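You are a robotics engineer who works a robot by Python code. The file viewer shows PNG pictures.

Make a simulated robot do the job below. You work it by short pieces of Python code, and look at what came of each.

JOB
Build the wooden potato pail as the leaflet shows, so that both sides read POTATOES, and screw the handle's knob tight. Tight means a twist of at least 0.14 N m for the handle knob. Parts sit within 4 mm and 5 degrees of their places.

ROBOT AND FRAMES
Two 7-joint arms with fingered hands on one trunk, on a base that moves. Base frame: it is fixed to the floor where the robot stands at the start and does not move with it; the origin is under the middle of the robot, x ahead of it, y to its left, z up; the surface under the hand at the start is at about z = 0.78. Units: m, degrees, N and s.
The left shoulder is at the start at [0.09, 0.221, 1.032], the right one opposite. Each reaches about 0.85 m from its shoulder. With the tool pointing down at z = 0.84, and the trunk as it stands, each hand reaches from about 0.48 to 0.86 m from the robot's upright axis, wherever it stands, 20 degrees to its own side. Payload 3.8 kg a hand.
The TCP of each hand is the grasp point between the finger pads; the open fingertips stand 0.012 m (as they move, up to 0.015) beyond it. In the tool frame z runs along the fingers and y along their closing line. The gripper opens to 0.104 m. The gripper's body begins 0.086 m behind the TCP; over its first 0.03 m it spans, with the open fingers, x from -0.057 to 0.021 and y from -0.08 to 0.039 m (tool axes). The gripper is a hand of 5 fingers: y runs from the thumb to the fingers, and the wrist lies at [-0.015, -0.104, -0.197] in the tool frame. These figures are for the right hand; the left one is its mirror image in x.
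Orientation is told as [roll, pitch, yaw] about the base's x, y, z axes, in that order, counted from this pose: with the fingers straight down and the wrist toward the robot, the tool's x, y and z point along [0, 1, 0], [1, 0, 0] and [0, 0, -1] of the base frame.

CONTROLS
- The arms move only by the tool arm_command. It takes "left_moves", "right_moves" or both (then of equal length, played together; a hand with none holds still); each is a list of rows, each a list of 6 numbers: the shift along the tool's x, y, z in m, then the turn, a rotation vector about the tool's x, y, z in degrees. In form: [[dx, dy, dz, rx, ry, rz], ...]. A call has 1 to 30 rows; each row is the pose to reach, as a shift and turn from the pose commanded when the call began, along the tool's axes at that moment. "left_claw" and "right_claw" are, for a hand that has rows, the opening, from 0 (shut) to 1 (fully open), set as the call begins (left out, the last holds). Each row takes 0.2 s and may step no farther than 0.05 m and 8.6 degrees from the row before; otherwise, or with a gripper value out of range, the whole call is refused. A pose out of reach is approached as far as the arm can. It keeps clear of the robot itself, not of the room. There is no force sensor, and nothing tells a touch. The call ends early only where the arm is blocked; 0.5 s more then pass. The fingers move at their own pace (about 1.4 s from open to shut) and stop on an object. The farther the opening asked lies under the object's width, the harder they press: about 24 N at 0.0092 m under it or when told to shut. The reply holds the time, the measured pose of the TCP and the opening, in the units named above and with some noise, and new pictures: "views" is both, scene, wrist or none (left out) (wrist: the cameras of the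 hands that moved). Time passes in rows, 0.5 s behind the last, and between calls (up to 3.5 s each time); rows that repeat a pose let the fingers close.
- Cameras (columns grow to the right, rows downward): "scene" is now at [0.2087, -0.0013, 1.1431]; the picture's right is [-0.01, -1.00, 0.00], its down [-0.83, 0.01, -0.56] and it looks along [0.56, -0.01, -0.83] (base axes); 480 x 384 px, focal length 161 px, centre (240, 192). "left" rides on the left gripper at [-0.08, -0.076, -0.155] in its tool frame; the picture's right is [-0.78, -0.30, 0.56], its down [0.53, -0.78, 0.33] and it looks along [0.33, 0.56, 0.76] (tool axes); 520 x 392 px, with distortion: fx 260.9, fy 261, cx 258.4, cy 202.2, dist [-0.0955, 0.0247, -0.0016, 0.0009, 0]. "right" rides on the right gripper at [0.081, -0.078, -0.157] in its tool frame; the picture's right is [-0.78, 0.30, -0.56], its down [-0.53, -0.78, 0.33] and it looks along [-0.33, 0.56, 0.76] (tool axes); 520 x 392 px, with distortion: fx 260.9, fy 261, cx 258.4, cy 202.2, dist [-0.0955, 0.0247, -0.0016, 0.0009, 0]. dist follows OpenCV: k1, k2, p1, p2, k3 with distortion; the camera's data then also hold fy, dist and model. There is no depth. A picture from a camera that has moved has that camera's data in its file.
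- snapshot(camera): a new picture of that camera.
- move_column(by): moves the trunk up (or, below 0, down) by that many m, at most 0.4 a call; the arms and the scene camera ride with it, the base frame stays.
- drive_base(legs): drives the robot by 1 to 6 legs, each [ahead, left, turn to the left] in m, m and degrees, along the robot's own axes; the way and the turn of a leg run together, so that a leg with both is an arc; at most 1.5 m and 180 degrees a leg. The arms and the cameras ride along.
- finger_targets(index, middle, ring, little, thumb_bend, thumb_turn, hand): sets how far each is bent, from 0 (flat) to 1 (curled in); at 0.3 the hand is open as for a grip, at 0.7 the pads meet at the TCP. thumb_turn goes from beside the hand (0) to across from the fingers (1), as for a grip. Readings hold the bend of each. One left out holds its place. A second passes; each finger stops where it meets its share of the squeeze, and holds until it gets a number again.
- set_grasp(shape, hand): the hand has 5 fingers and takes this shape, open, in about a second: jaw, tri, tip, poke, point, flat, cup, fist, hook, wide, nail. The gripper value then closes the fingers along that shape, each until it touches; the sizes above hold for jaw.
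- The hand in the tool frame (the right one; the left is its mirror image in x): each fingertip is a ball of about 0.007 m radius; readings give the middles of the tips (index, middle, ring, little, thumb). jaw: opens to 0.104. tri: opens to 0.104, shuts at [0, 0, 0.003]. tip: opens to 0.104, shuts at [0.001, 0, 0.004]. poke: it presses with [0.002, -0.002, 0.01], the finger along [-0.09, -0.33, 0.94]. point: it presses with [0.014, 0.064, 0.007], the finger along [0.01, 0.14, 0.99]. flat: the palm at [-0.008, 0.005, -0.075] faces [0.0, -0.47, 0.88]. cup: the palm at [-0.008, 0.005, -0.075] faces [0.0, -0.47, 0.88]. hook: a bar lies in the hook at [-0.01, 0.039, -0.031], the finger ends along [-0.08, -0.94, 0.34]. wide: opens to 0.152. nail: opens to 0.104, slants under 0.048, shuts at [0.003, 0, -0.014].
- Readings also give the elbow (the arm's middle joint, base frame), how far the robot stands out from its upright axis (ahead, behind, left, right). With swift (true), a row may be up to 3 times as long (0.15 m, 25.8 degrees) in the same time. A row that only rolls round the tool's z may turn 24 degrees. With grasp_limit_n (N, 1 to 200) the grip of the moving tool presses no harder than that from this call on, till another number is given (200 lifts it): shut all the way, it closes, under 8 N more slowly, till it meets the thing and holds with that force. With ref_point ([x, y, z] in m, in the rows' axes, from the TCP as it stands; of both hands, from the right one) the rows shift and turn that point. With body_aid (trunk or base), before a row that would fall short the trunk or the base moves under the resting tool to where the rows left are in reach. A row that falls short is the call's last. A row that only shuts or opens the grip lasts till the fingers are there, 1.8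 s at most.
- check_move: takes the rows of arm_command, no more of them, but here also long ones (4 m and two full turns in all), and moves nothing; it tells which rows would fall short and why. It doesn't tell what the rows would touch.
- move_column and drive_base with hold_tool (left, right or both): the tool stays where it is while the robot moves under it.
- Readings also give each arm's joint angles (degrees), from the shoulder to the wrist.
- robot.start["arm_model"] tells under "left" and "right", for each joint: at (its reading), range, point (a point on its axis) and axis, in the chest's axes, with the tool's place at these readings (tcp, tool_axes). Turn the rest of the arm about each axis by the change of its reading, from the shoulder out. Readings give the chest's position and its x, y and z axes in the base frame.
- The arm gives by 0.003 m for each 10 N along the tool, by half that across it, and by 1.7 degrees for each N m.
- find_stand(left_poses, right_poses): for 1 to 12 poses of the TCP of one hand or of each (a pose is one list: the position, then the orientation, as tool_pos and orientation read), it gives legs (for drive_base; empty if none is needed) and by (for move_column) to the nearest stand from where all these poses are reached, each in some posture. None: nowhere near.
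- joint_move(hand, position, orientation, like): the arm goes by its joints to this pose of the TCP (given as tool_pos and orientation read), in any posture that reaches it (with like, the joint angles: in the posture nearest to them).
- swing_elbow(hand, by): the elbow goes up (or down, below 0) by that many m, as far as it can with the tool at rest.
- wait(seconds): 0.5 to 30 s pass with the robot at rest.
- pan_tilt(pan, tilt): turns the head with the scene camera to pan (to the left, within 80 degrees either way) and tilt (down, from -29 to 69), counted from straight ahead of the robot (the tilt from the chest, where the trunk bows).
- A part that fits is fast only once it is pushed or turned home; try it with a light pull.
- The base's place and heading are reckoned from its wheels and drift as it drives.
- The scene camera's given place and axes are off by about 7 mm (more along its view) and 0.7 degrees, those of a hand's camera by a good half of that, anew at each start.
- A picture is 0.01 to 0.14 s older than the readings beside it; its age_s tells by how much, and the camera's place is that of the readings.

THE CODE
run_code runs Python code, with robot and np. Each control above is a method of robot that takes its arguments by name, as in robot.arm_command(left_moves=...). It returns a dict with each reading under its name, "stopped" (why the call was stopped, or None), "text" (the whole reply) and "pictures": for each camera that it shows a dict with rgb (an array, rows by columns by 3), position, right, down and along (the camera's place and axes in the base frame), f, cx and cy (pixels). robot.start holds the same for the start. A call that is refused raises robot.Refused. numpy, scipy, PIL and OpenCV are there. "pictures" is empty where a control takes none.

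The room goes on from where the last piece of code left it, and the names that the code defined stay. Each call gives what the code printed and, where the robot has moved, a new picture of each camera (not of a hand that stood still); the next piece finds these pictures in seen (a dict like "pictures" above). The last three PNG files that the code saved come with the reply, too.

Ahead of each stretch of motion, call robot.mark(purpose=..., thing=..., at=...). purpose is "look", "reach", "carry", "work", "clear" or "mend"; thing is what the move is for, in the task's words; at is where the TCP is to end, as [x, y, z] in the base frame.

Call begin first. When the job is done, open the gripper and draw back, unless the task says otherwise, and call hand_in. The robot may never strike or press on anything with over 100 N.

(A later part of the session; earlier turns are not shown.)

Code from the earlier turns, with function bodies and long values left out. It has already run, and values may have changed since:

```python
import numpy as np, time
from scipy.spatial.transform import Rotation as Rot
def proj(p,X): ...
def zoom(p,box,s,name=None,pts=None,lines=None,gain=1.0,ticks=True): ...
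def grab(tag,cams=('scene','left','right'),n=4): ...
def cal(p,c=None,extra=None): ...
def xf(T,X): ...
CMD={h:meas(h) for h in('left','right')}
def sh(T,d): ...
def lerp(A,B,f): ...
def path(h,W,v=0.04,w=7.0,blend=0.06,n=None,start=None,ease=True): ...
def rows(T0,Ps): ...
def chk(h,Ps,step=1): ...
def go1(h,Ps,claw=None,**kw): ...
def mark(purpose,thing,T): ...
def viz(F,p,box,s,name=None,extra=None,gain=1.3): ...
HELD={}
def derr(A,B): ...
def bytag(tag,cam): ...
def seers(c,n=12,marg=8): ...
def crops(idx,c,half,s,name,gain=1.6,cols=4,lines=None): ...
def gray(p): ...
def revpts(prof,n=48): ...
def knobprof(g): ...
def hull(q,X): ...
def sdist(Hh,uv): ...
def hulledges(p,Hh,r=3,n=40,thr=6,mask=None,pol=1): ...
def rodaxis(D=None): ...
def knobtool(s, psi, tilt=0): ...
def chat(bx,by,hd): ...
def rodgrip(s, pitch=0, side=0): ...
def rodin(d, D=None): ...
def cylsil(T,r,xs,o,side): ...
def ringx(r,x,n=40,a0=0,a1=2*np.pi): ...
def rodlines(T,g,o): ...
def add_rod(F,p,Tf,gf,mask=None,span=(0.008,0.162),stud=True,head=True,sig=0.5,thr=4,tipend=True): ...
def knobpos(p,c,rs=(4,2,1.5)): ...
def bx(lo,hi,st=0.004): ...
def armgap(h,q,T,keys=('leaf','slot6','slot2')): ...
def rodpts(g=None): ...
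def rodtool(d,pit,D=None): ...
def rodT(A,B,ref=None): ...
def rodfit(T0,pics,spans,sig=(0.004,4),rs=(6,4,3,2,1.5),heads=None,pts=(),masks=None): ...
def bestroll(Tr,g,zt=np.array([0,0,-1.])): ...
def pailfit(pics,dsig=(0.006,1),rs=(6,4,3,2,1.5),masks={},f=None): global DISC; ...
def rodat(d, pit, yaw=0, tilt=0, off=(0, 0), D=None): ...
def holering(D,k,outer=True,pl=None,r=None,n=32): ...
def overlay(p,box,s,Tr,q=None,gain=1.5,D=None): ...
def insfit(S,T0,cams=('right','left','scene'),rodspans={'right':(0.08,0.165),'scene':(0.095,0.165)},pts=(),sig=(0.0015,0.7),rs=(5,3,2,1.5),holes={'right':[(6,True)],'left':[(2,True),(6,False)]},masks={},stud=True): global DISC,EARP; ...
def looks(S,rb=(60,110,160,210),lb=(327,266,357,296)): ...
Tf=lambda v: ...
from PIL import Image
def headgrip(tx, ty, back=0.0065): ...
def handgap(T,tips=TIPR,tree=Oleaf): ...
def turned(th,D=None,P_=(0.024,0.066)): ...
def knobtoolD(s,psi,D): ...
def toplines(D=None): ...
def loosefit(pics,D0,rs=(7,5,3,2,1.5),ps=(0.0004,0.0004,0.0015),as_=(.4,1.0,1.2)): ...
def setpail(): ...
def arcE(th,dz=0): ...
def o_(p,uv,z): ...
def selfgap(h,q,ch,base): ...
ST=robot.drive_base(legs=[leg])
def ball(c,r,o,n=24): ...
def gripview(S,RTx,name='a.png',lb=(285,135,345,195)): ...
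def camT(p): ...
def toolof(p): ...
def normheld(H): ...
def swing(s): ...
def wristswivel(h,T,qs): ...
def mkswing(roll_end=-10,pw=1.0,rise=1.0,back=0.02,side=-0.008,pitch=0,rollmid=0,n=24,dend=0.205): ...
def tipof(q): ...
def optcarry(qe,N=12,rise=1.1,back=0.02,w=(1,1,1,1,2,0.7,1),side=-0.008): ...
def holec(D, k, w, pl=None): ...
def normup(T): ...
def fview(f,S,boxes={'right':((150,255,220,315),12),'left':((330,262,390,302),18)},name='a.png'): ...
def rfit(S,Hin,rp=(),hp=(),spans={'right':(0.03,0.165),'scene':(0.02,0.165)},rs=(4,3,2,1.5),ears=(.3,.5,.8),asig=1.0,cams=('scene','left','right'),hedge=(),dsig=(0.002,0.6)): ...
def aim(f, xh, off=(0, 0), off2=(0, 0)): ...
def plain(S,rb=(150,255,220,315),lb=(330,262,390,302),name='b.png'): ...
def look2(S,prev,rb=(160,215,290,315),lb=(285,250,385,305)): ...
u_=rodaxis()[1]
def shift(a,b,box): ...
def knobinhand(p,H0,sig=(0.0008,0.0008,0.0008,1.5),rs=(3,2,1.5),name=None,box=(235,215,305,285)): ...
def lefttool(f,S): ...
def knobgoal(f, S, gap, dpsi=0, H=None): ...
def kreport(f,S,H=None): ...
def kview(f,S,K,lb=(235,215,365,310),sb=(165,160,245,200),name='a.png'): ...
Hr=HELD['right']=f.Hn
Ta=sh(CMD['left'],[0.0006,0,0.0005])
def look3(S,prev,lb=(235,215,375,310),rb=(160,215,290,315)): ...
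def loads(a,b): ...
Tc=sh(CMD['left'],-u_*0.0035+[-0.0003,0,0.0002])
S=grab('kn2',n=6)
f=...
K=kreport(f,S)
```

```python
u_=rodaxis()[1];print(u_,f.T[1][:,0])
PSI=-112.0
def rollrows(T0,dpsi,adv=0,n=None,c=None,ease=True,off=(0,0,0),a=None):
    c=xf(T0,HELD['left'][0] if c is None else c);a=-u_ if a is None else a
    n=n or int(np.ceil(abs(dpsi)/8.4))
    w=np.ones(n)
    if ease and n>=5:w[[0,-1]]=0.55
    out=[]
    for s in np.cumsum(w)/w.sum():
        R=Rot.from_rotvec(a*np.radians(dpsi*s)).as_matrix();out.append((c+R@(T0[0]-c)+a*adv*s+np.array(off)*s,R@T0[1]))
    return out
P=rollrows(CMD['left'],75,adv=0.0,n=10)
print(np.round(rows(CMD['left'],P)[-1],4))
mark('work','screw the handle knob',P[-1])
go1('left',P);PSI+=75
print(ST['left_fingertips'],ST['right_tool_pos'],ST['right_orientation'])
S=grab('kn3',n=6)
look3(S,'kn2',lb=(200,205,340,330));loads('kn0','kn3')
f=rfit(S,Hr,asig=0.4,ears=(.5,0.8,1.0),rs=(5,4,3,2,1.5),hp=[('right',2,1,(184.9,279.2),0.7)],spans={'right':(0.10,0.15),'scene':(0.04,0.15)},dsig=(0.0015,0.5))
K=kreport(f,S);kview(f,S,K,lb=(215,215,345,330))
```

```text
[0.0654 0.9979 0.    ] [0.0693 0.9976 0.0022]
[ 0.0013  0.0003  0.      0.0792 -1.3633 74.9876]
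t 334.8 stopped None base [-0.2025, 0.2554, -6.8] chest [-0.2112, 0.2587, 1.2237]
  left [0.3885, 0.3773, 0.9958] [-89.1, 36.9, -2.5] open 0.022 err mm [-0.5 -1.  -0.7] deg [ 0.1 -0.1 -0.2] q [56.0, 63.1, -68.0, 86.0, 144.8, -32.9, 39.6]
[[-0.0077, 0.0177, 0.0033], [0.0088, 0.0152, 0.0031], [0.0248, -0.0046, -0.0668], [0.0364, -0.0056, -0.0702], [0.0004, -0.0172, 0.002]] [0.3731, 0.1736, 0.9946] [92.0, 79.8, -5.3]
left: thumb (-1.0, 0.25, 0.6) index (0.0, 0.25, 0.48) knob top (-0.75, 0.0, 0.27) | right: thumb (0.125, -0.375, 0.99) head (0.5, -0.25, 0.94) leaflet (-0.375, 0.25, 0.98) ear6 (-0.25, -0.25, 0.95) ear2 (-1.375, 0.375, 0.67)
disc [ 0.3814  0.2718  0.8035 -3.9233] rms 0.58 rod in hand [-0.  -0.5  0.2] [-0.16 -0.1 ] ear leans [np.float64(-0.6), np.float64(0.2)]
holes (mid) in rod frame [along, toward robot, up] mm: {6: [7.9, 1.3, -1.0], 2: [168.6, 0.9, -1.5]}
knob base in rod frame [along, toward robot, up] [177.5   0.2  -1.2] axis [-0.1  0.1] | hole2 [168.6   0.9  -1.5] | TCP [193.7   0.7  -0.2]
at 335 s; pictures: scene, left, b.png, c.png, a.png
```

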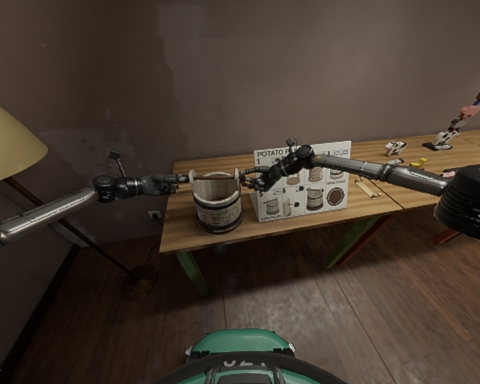

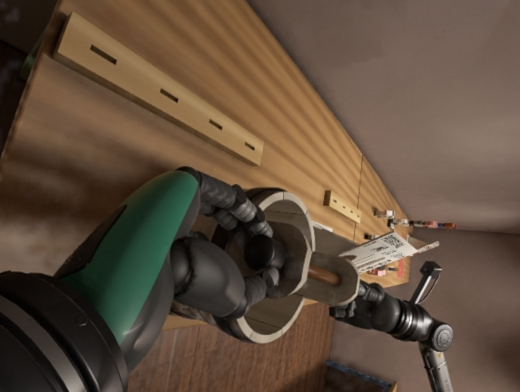

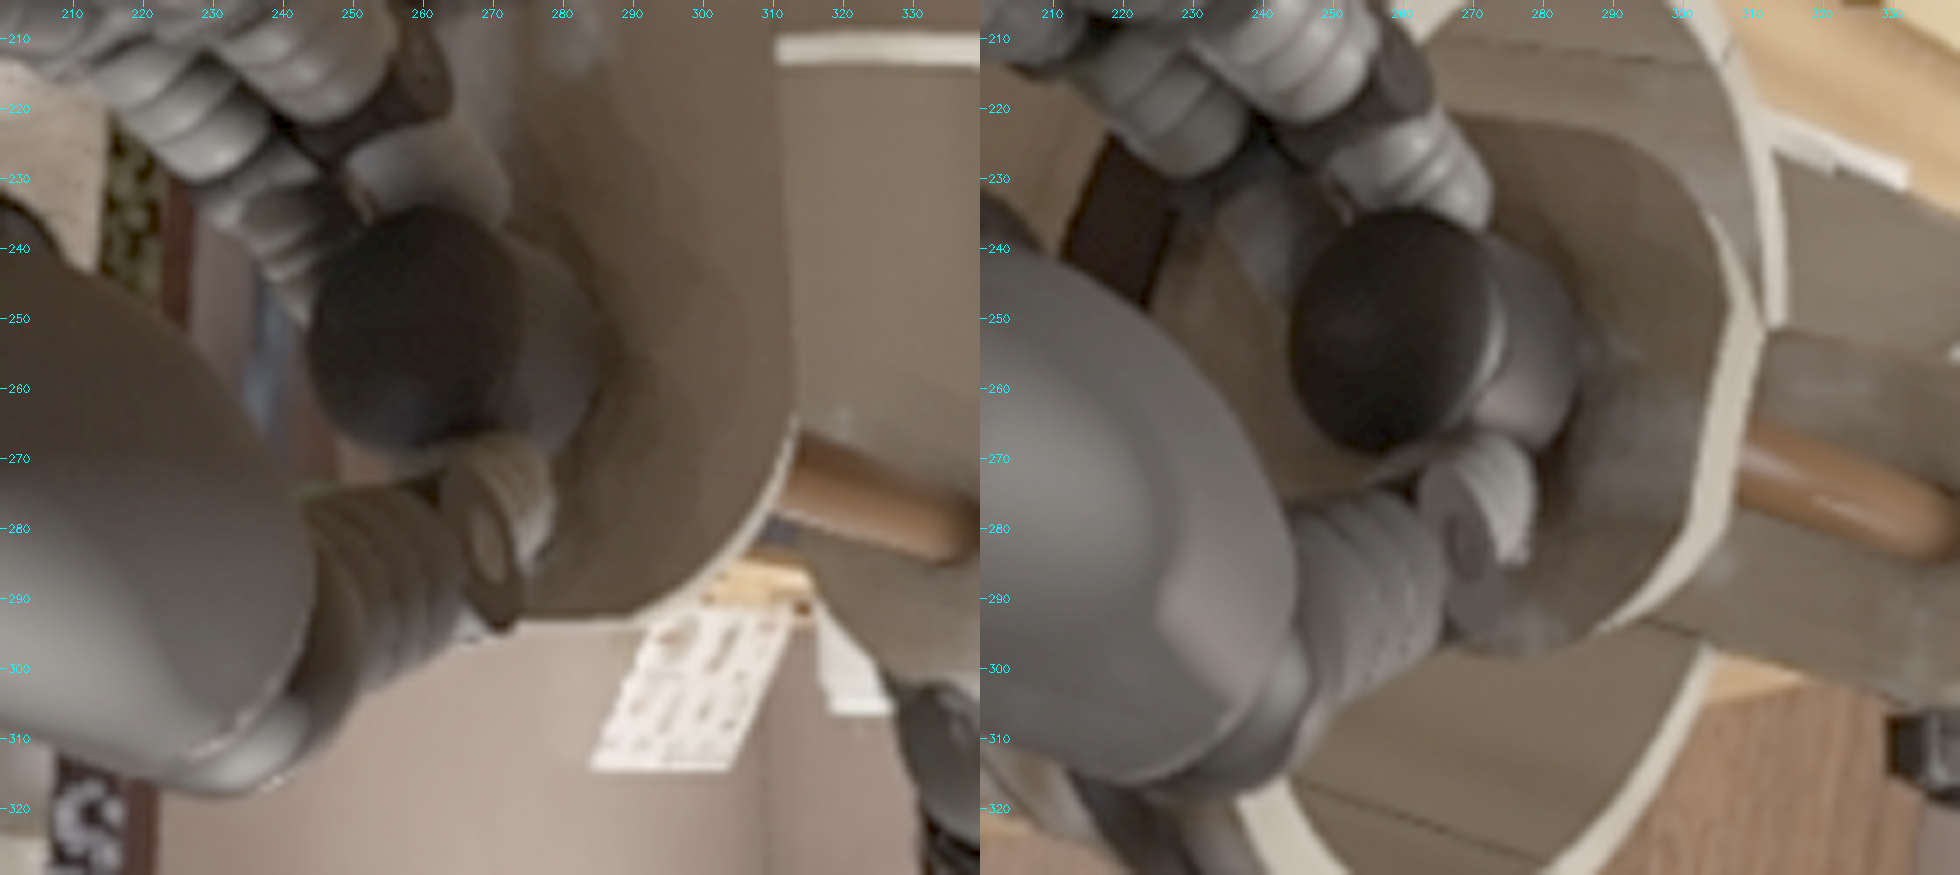

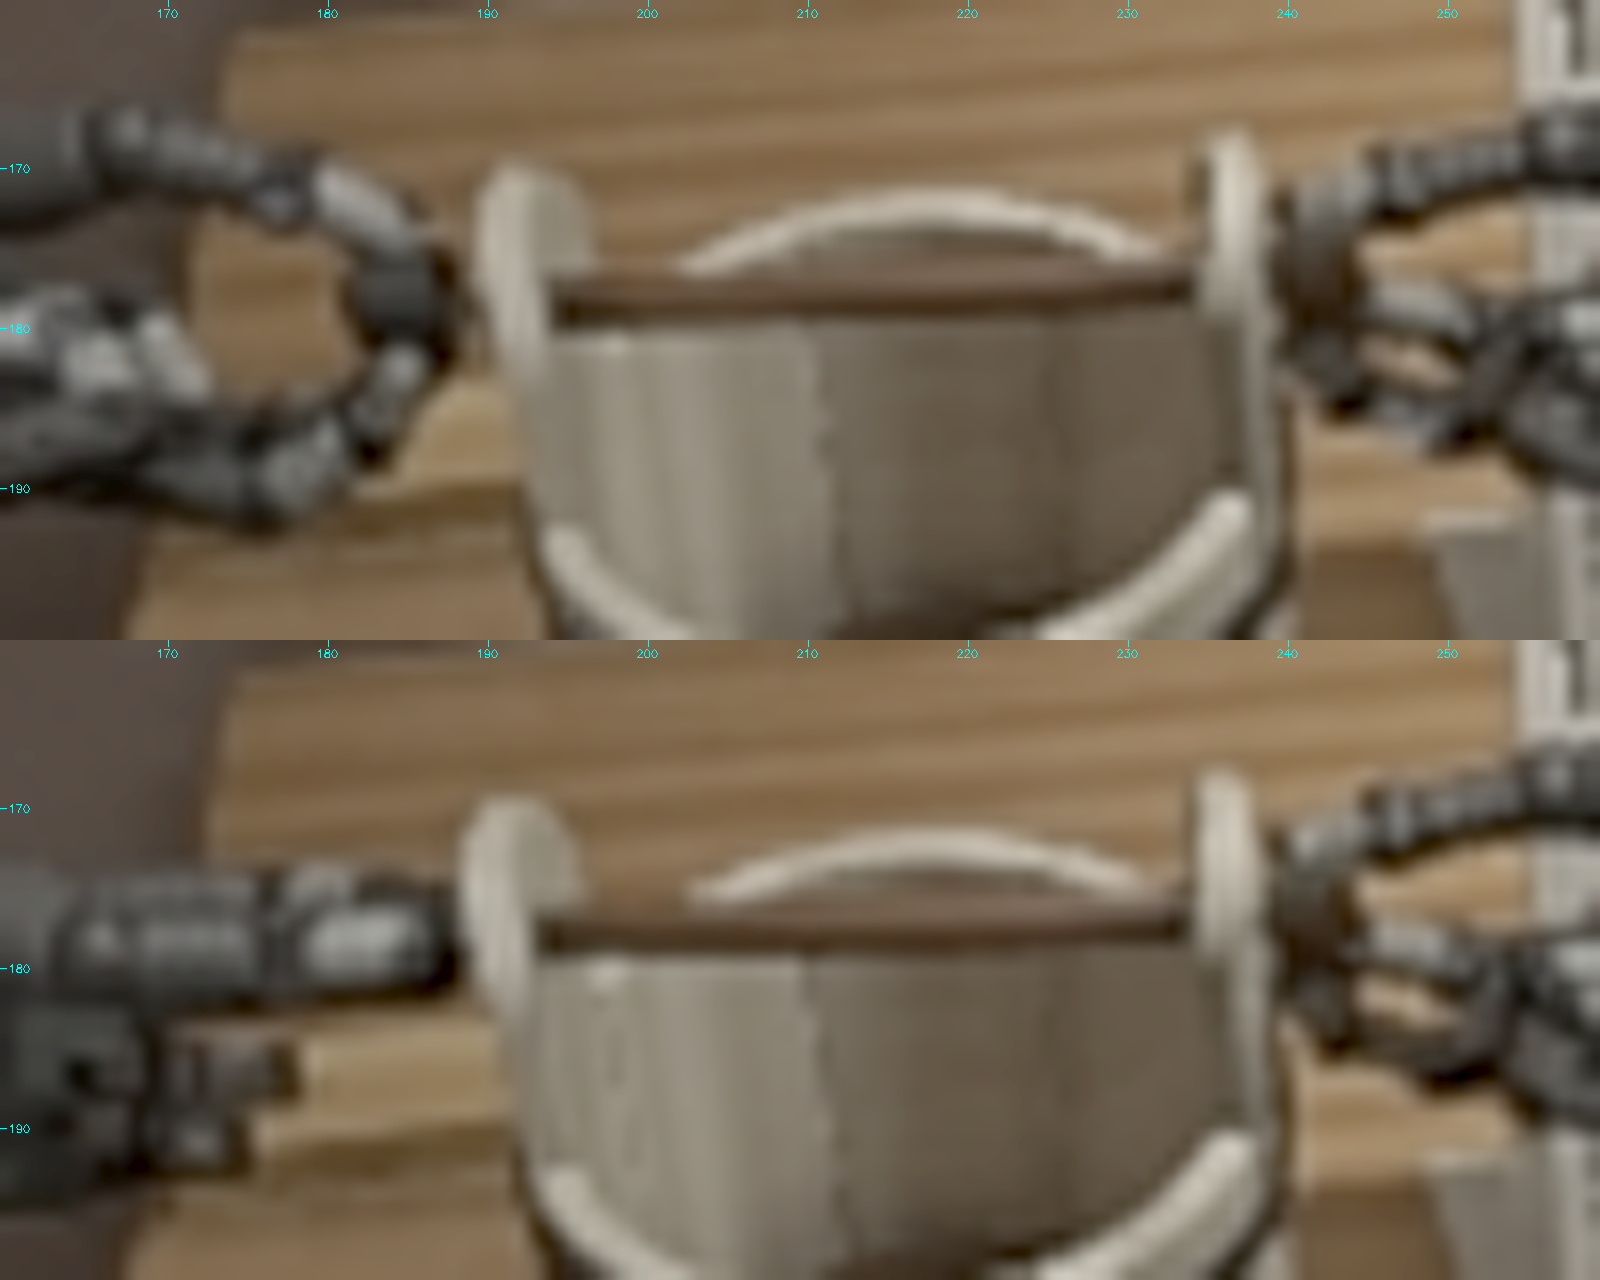

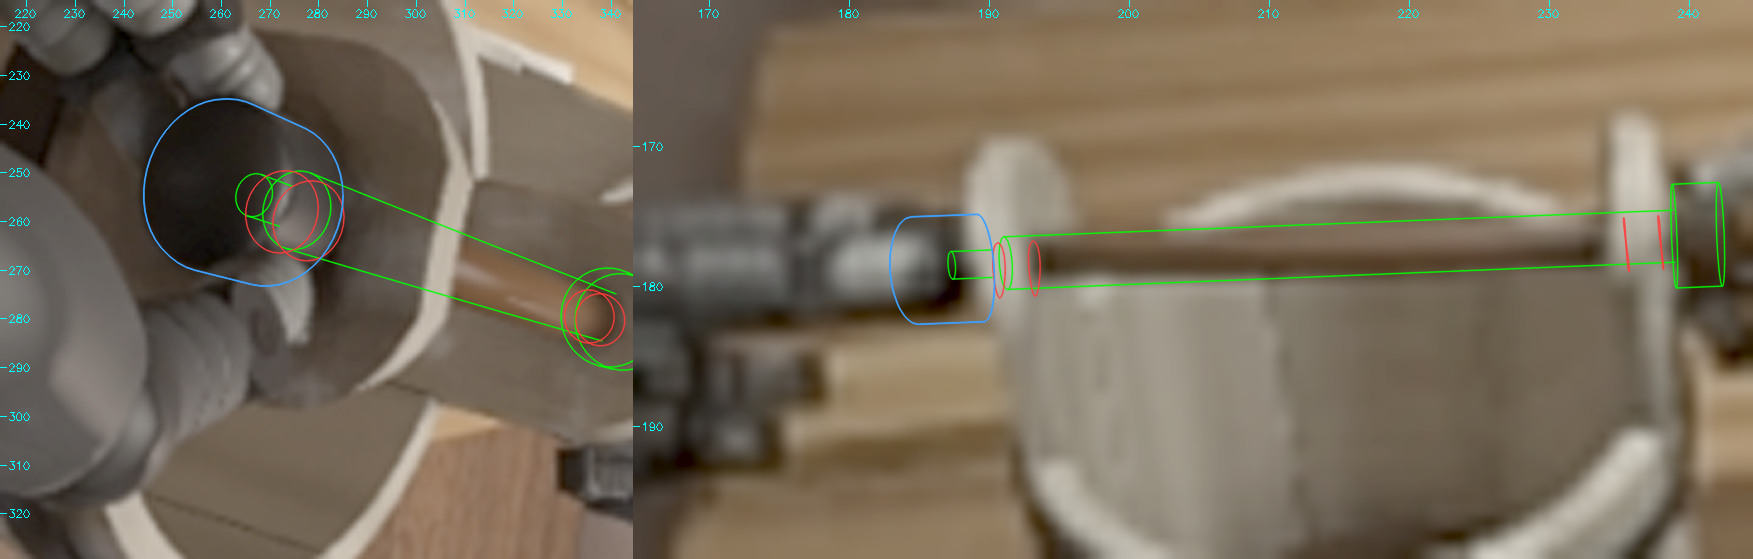

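```python
Image.fromarray(np.hstack([zoom(bytag(t,'right'),(150,200,215,315),9,gain=1.6) for t in('ins5l','kn0','kn3')])).save('a.png')
for t in('kn0','kn1','kn2','kn3'):
    a,b=bytag('kn0','right'),bytag(t,'right')
    print(t,'hole2',shift(a,b,(174,268,196,290)),'stave1 top',shift(a,b,(164,215,188,243)),'ear2 far edge',shift(a,b,(156,250,176,285)),'hoop',shift(a,b,(190,150,250,195)),'leaflet',shift(a,b,(110,90,200,150)))
q=cal(S['right']);c=f.H[2];print([np.round(proj(q,c+np.array(d)*0.001)-proj(q,c),2) for d in([1,0,0],[0,1,0],[0,0,1])])
Image.fromarray(viz(f,S['left'],(215,170,375,350),6)).save('b.png')
print(np.round(f.v['pl2'][:3]*1e3,1),np.round(np.degrees(f.v['pl2'][3:]),1),f.H,lefttool(f,S)[0],K[0])
```

```text
kn0 hole2 (0.0, 0.0, 1.0) stave1 top (0.0, 0.0, 1.0) ear2 far edge (0.0, 0.0, 1.0) hoop (0.0, 0.0, 1.0) leaflet (0.0, 0.0, 1.0)
kn1 hole2 (-0.125, 0.0, 0.98) stave1 top (0.0, 0.125, 1.0) ear2 far edge (0.0, 0.0, 0.99) hoop (-0.125, 0.0, 0.99) leaflet (-0.125, -0.125, 1.0)
kn2 hole2 (0.25, 0.375, 0.97) stave1 top (0.125, 0.375, 0.99) ear2 far edge (0.375, 0.0, 0.98) hoop (0.375, 1.0, 0.85) leaflet (-0.75, 2.625, 0.92)
kn3 hole2 (-1.375, 0.375, 0.92) stave1 top (-0.125, -0.125, 0.98) ear2 far edge (-0.75, -0.125, 0.58) hoop (-0.375, 0.25, 0.97) leaflet (-0.375, 0.25, 0.99)
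[array([-0.64, -0.46]), array([-0.18,  0.13]), array([-0.46,  0.65])]
[ 0.  -0.   0.2] [ 0.2  0.2 -0.2] {6: array([0.3756, 0.193 , 0.9929]), 2: array([0.3878, 0.3532, 0.9934])} [0.3897 0.3782 0.9949] [0.3891 0.3621 0.9938]
at 335 s; pictures: a.png, b.png
```

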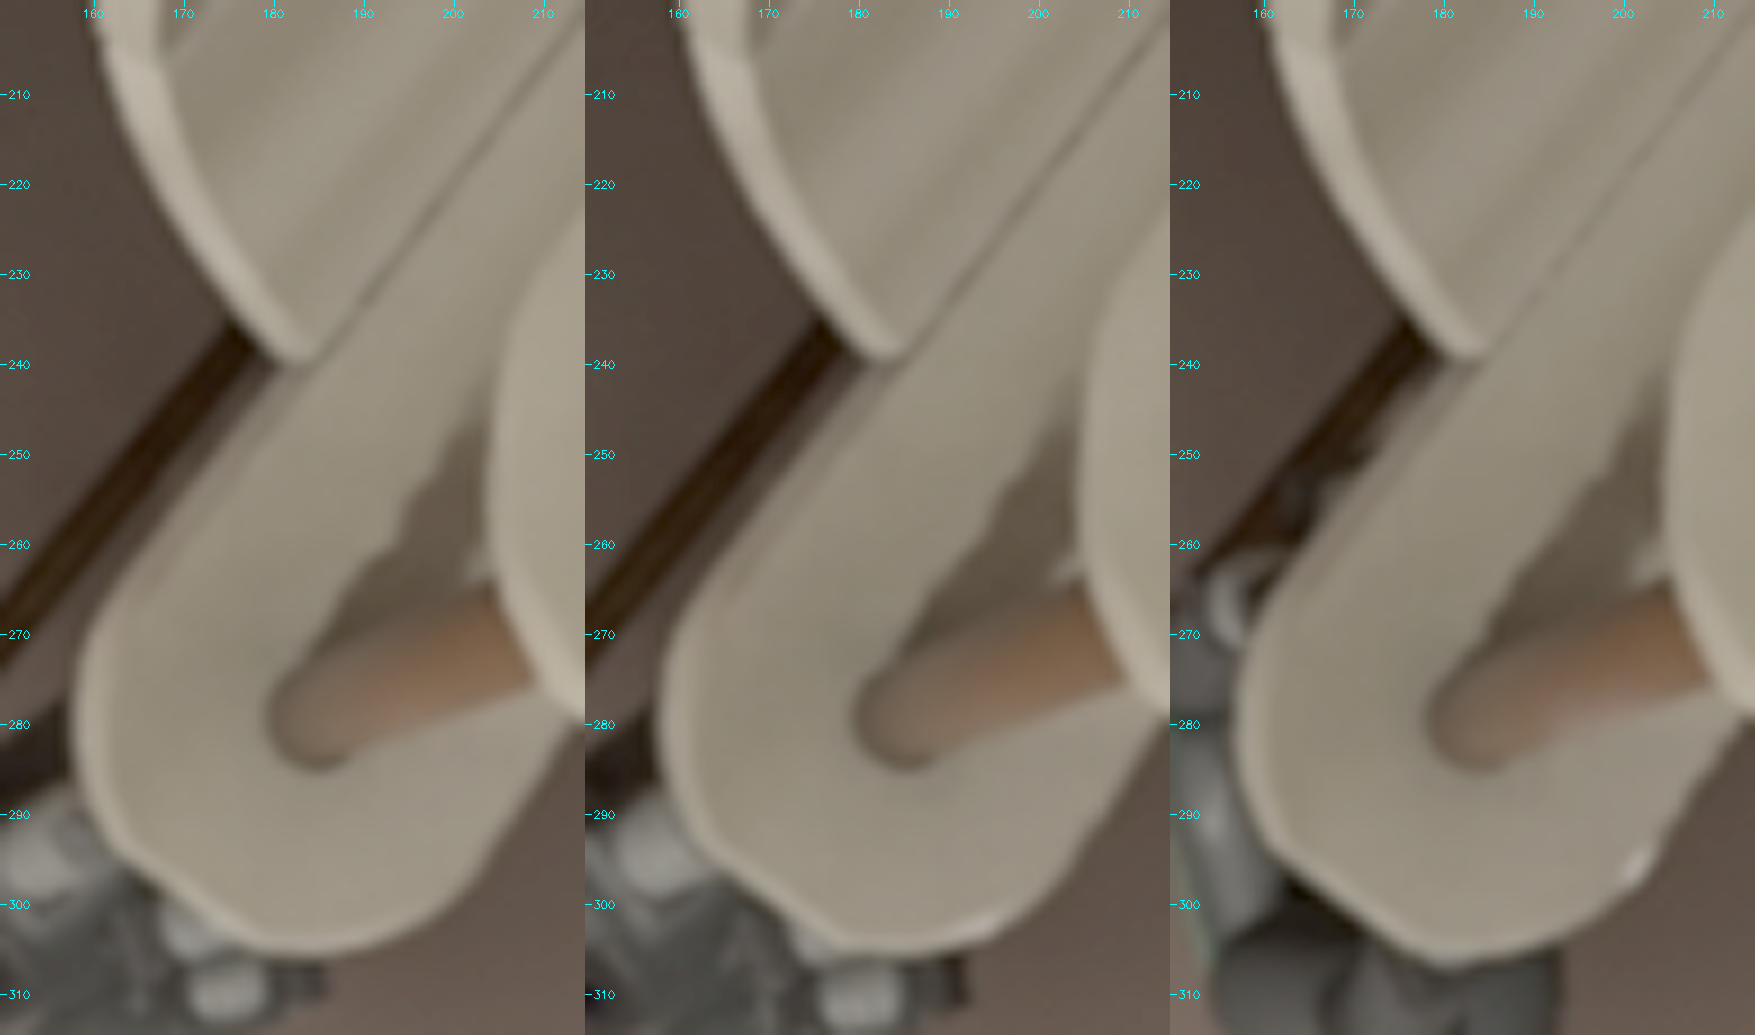

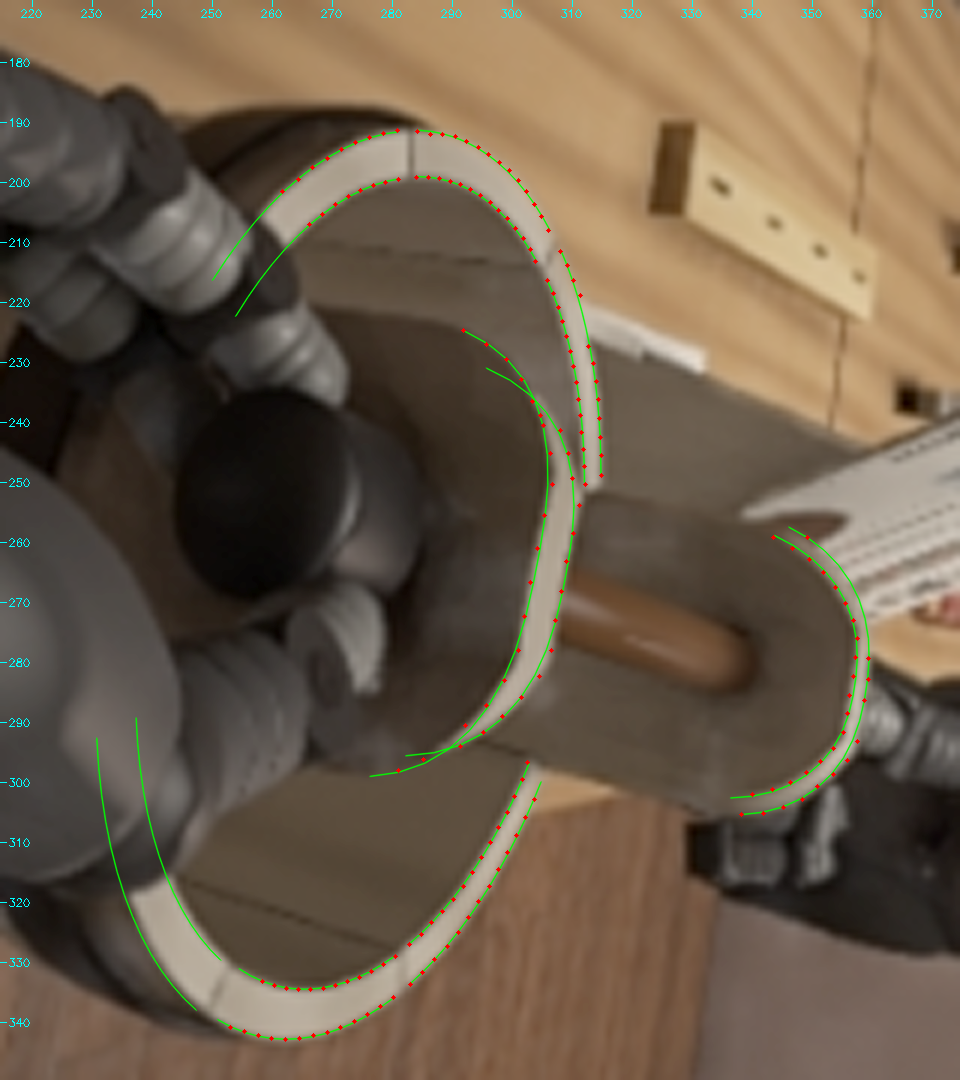

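```python
T1=sh(CMD['left'],[-0.0003,0,-0.0008])
P=rollrows(T1,75,adv=0.002,n=10,off=(0,0,-0.0005))
t=chk('left',P);print(t.split('\n')[0])
mark('work','screw the handle knob',P[-1])
go1('left',P);PSI+=75
print(ST['left_fingertips'],ST['right_tool_pos'],ST['right_orientation'],ST['right_fingertips'])
S=grab('kn4',n=6)
look3(S,'kn3',lb=(200,205,340,330));loads('kn0','kn4')
def rstate(t):
    a,b=bytag('kn0','right'),bytag(t,'right')
    print(t,'hole2',shift(a,b,(174,268,196,290)),'stave1 top',shift(a,b,(164,215,188,243)),'ear6',shift(a,b,(200,255,232,295)),'hoop',shift(a,b,(190,150,250,195)),'leaflet',shift(a,b,(110,90,200,150)))
rstate('kn4')
f=rfit(S,Hr,asig=0.4,ears=(.5,0.8,1.0),rs=(5,4,3,2,1.5),hp=[('right',2,1,(184.3,279.4),0.7)],spans={'right':(0.10,0.15),'scene':(0.04,0.15)},dsig=(0.0015,0.5))
K=kreport(f,S);kview(f,S,K,lb=(215,215,345,330))
```

```text
every row is in reach
t 337.2 stopped None base [-0.2025, 0.2553, -6.8] chest [-0.2111, 0.2585, 1.2239]
  left [0.3879, 0.3763, 0.9933] [-91.4, -38.0, -2.0] open 0.0219 err mm [-0.1 -0.1 -0.7] deg [-0.4  0.   0.1] q [27.6, 21.9, -5.4, 58.5, 140.7, -67.8, -50.3]
[[-0.0077, 0.0177, 0.0033], [0.0088, 0.0152, 0.0031], [0.0248, -0.0046, -0.0668], [0.0364, -0.0056, -0.0702], [-0.001, -0.0171, 0.0021]] [0.3732, 0.1736, 0.9946] [92.2, 79.8, -5.2] [[0.0094, 0.0161, 0.0034], [-0.009, 0.0173, 0.0029], [-0.0246, -0.0048, -0.065], [-0.0369, -0.0063, -0.0709], [-0.0001, -0.018, 0.003]]
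left: thumb (0.125, -0.375, 0.54) index (0.125, -0.125, 0.44) knob top (0.0, 0.5, 0.39) | right: thumb (0.125, -0.375, 0.99) head (0.375, -0.125, 0.94) leaflet (0.0, 0.625, 0.97) ear6 (0.875, 0.75, 0.82) ear2 (0.375, 0.875, 0.69)
kn4 hole2 (0.375, 1.25, 0.91) stave1 top (0.125, 0.125, 0.98) ear6 (0.875, 0.75, 0.82) hoop (-0.375, 1.0, 0.89) leaflet (-0.125, 0.625, 0.99)
disc [ 0.381   0.272   0.8035 -3.7446] rms 0.71 rod in hand [-0.  -0.   0.6] [-0.39  0.43] ear leans [np.float64(-0.3), np.float64(0.2)]
holes (mid) in rod frame [along, toward robot, up] mm: {6: [6.9, 0.6, -1.0], 2: [169.0, -1.3, -1.7]}
knob base in rod frame [along, toward robot, up] [176.7  -1.9  -0.9] axis [ 0.  -0.5] | hole2 [169.   -1.3  -1.7] | TCP [192.8  -0.9  -1.4]
at 337 s; pictures: scene, left, b.png, c.png, a.png
```

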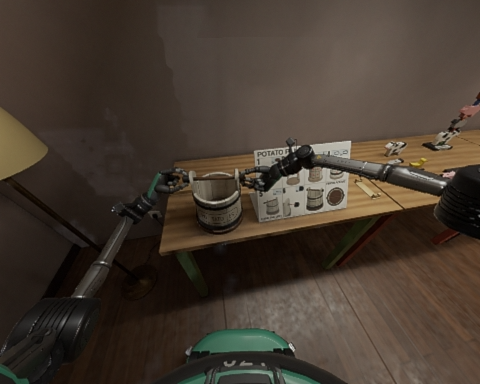

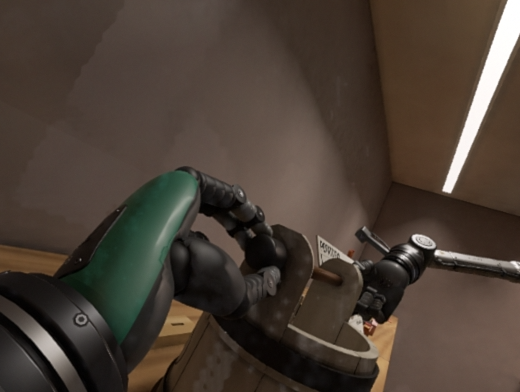

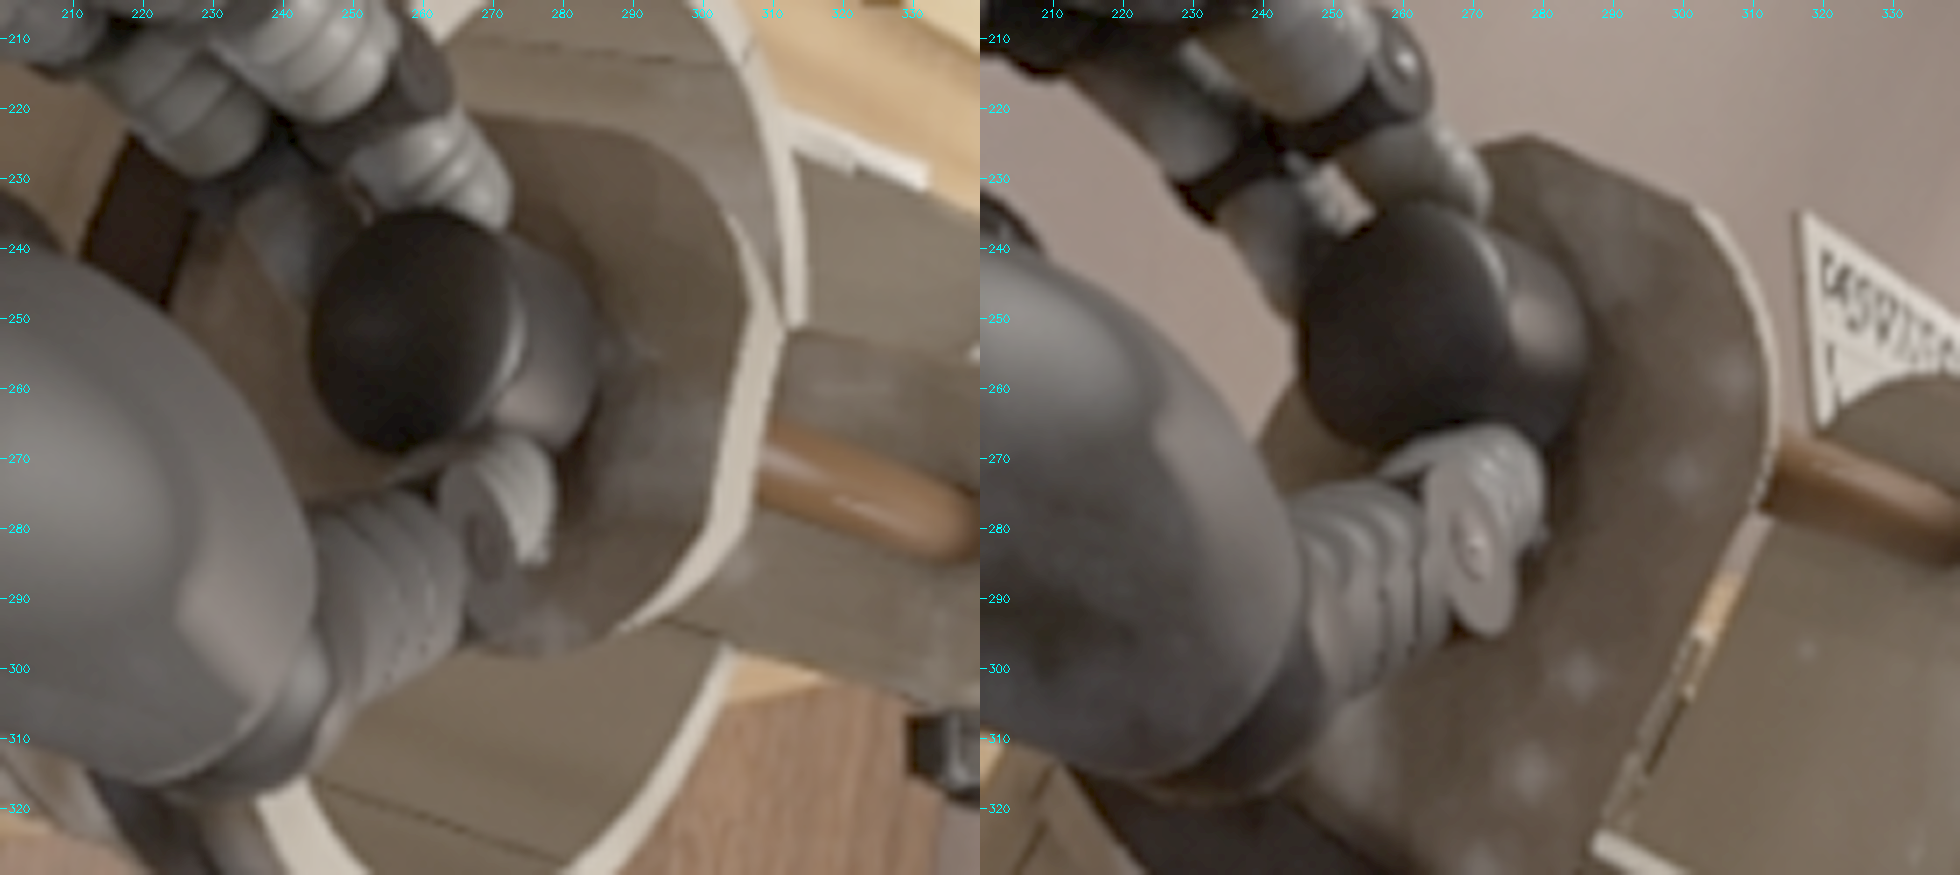

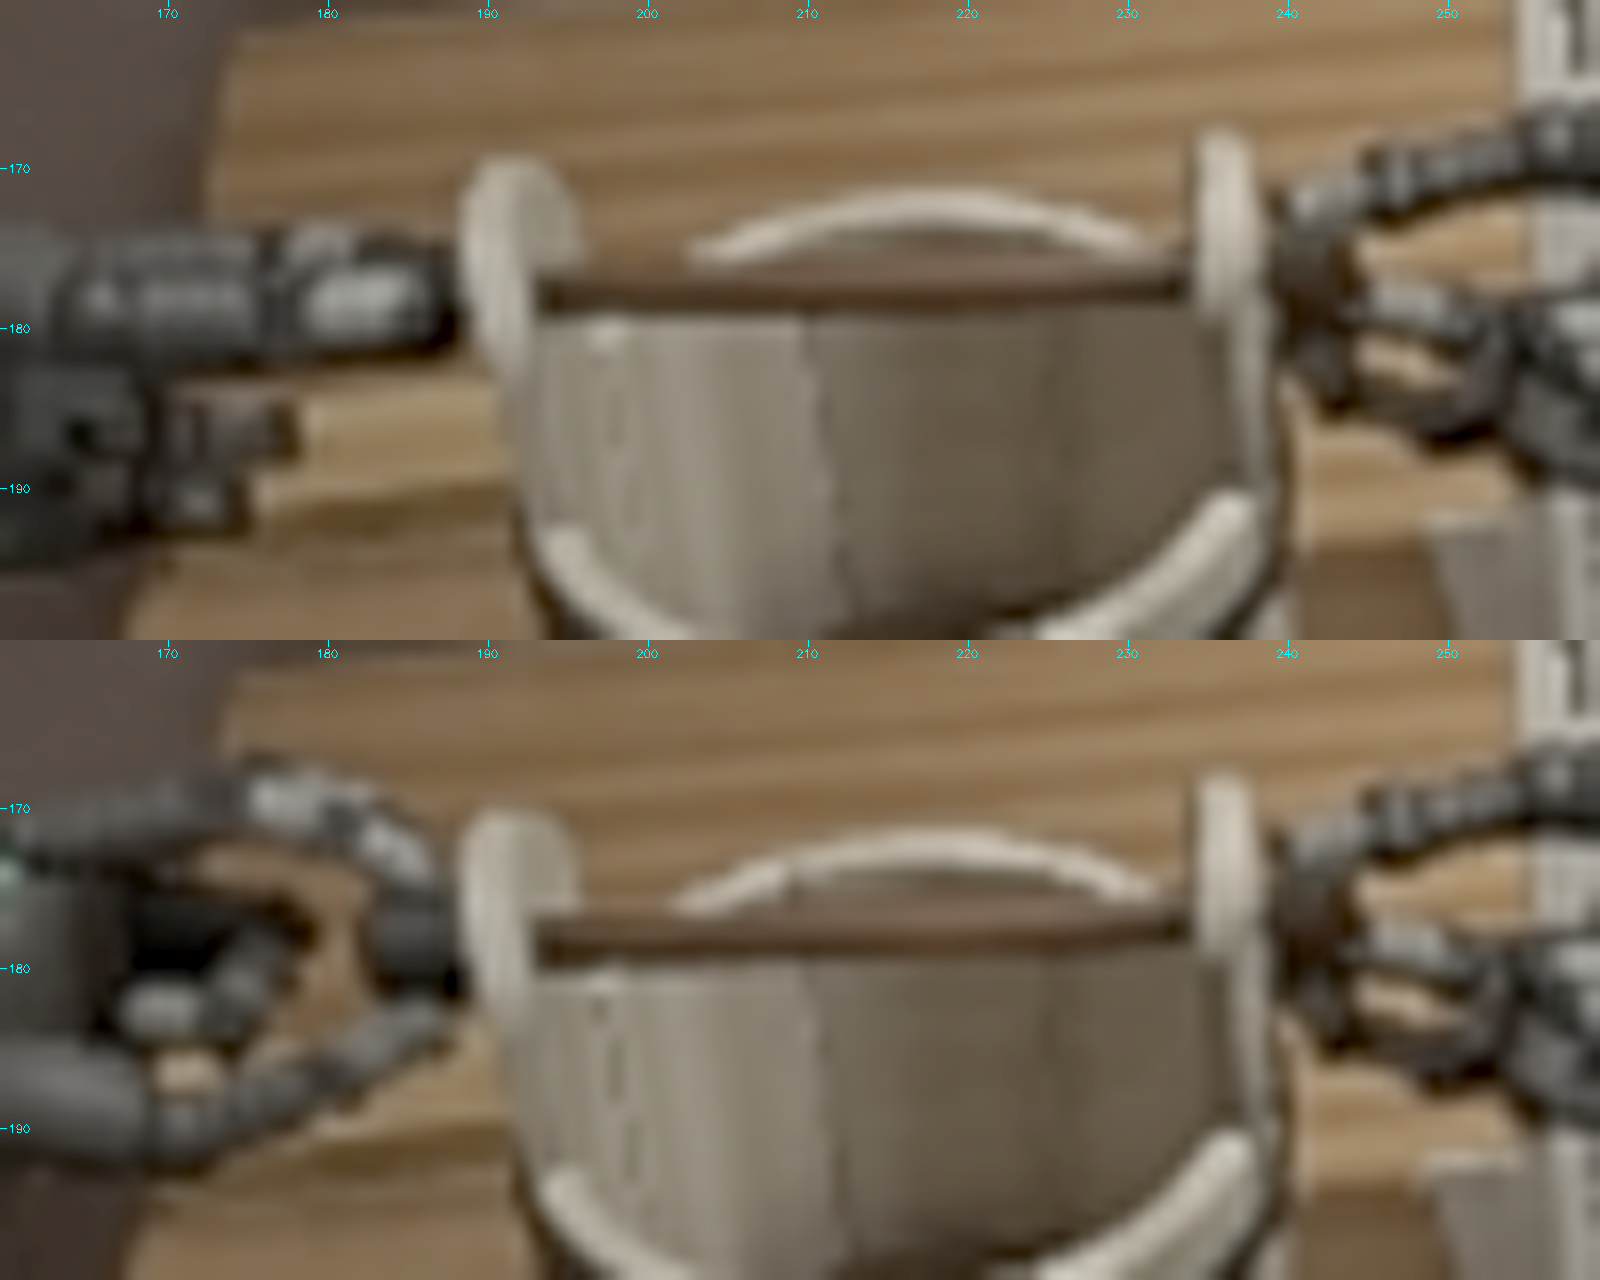

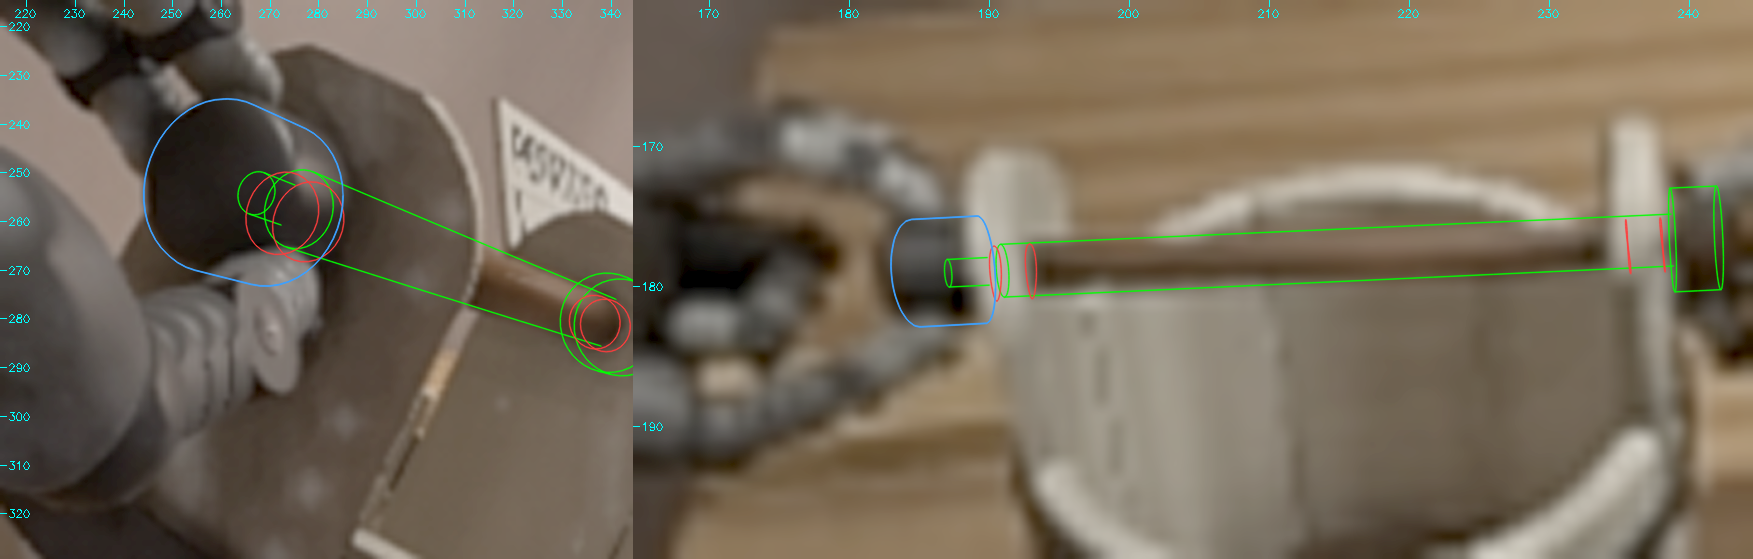

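```python
c0_=CMD['left'][0]+[0.0008,0,-0.0003]
def purepose(psi,ds=0): return (c0_+u_*ds,knobtool(0.1,psi)[1])
print(derr(purepose(PSI),CMD['left']))
mark('work','screw the handle knob',purepose(-108))
go1('left',[purepose(PSI,0.0)],claw=0.40)
ps=np.linspace(PSI,-108,10)[1:]
P=[purepose(p) for p in ps]
print(np.round(rows(CMD['left'],P)[0],4))
go1('left',P);PSI=-108
S=grab('kn5',n=6)
look3(S,'kn2',lb=(200,205,340,330));rstate('kn5')
f=rfit(S,Hr,asig=0.4,ears=(.5,0.8,1.0),rs=(5,4,3,2,1.5),hp=[('right',2,1,(184.3,279.4),0.7)],spans={'right':(0.10,0.15),'scene':(0.04,0.15),'left':(0.03,0.09)},dsig=(0.0015,0.5))
K=kreport(f,S);kview(f,S,K,lb=(215,215,345,330))
```

```text
(array([ 0.8,  0. , -0.3]), array([ 0.69, -0.04, -0.78]))
t 337.9 stopped None base [-0.2025, 0.2553, -6.8] chest [-0.2111, 0.2585, 1.2239]
  left [0.3895, 0.3759, 0.9939] [-89.9, -38.0, -4.0] open 0.026 err mm [ 0.7 -0.5  0.2] deg [ 0.1 -0.  -0.2] q [28.9, 22.5, -6.2, 57.4, 140.0, -68.7, -49.8]
[  0.       0.       0.      -0.       0.     -16.2222]
t 340.3 stopped None base [-0.2025, 0.2553, -6.8] chest [-0.2115, 0.2585, 1.2241]
  left [0.388, 0.3775, 0.9945] [89.5, 72.0, 175.5] open 0.043 err mm [-0.8  1.1  0.8] deg [ 0.2 -0.  -0.3] q [69.3, 41.1, -63.5, 50.7, 124.5, -90.9, 106.4]
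kn5 hole2 (-0.375, 0.125, 0.98) stave1 top (-0.25, 0.125, 0.99) ear6 (0.0, -0.125, 0.98) hoop (-0.625, 0.5, 0.91) leaflet (-0.5, -0.125, 0.99)
disc [ 0.3816  0.2724  0.8038 -4.1274] rms 0.74 rod in hand [ 0.  -0.3 -0.1] [0.12 0.2 ] ear leans [np.float64(0.1), np.float64(2.0)]
holes (mid) in rod frame [along, toward robot, up] mm: {6: [5.4, 0.7, 0.3], 2: [174.7, -0.1, -0.1]}
knob base in rod frame [along, toward robot, up] [176.3   3.4  -2.4] axis [-0. -1.] | hole2 [174.7  -0.1  -0.1] | TCP [192.5   2.7  -1.8]
at 340 s; pictures: scene, left, b.png, c.png, a.png
```

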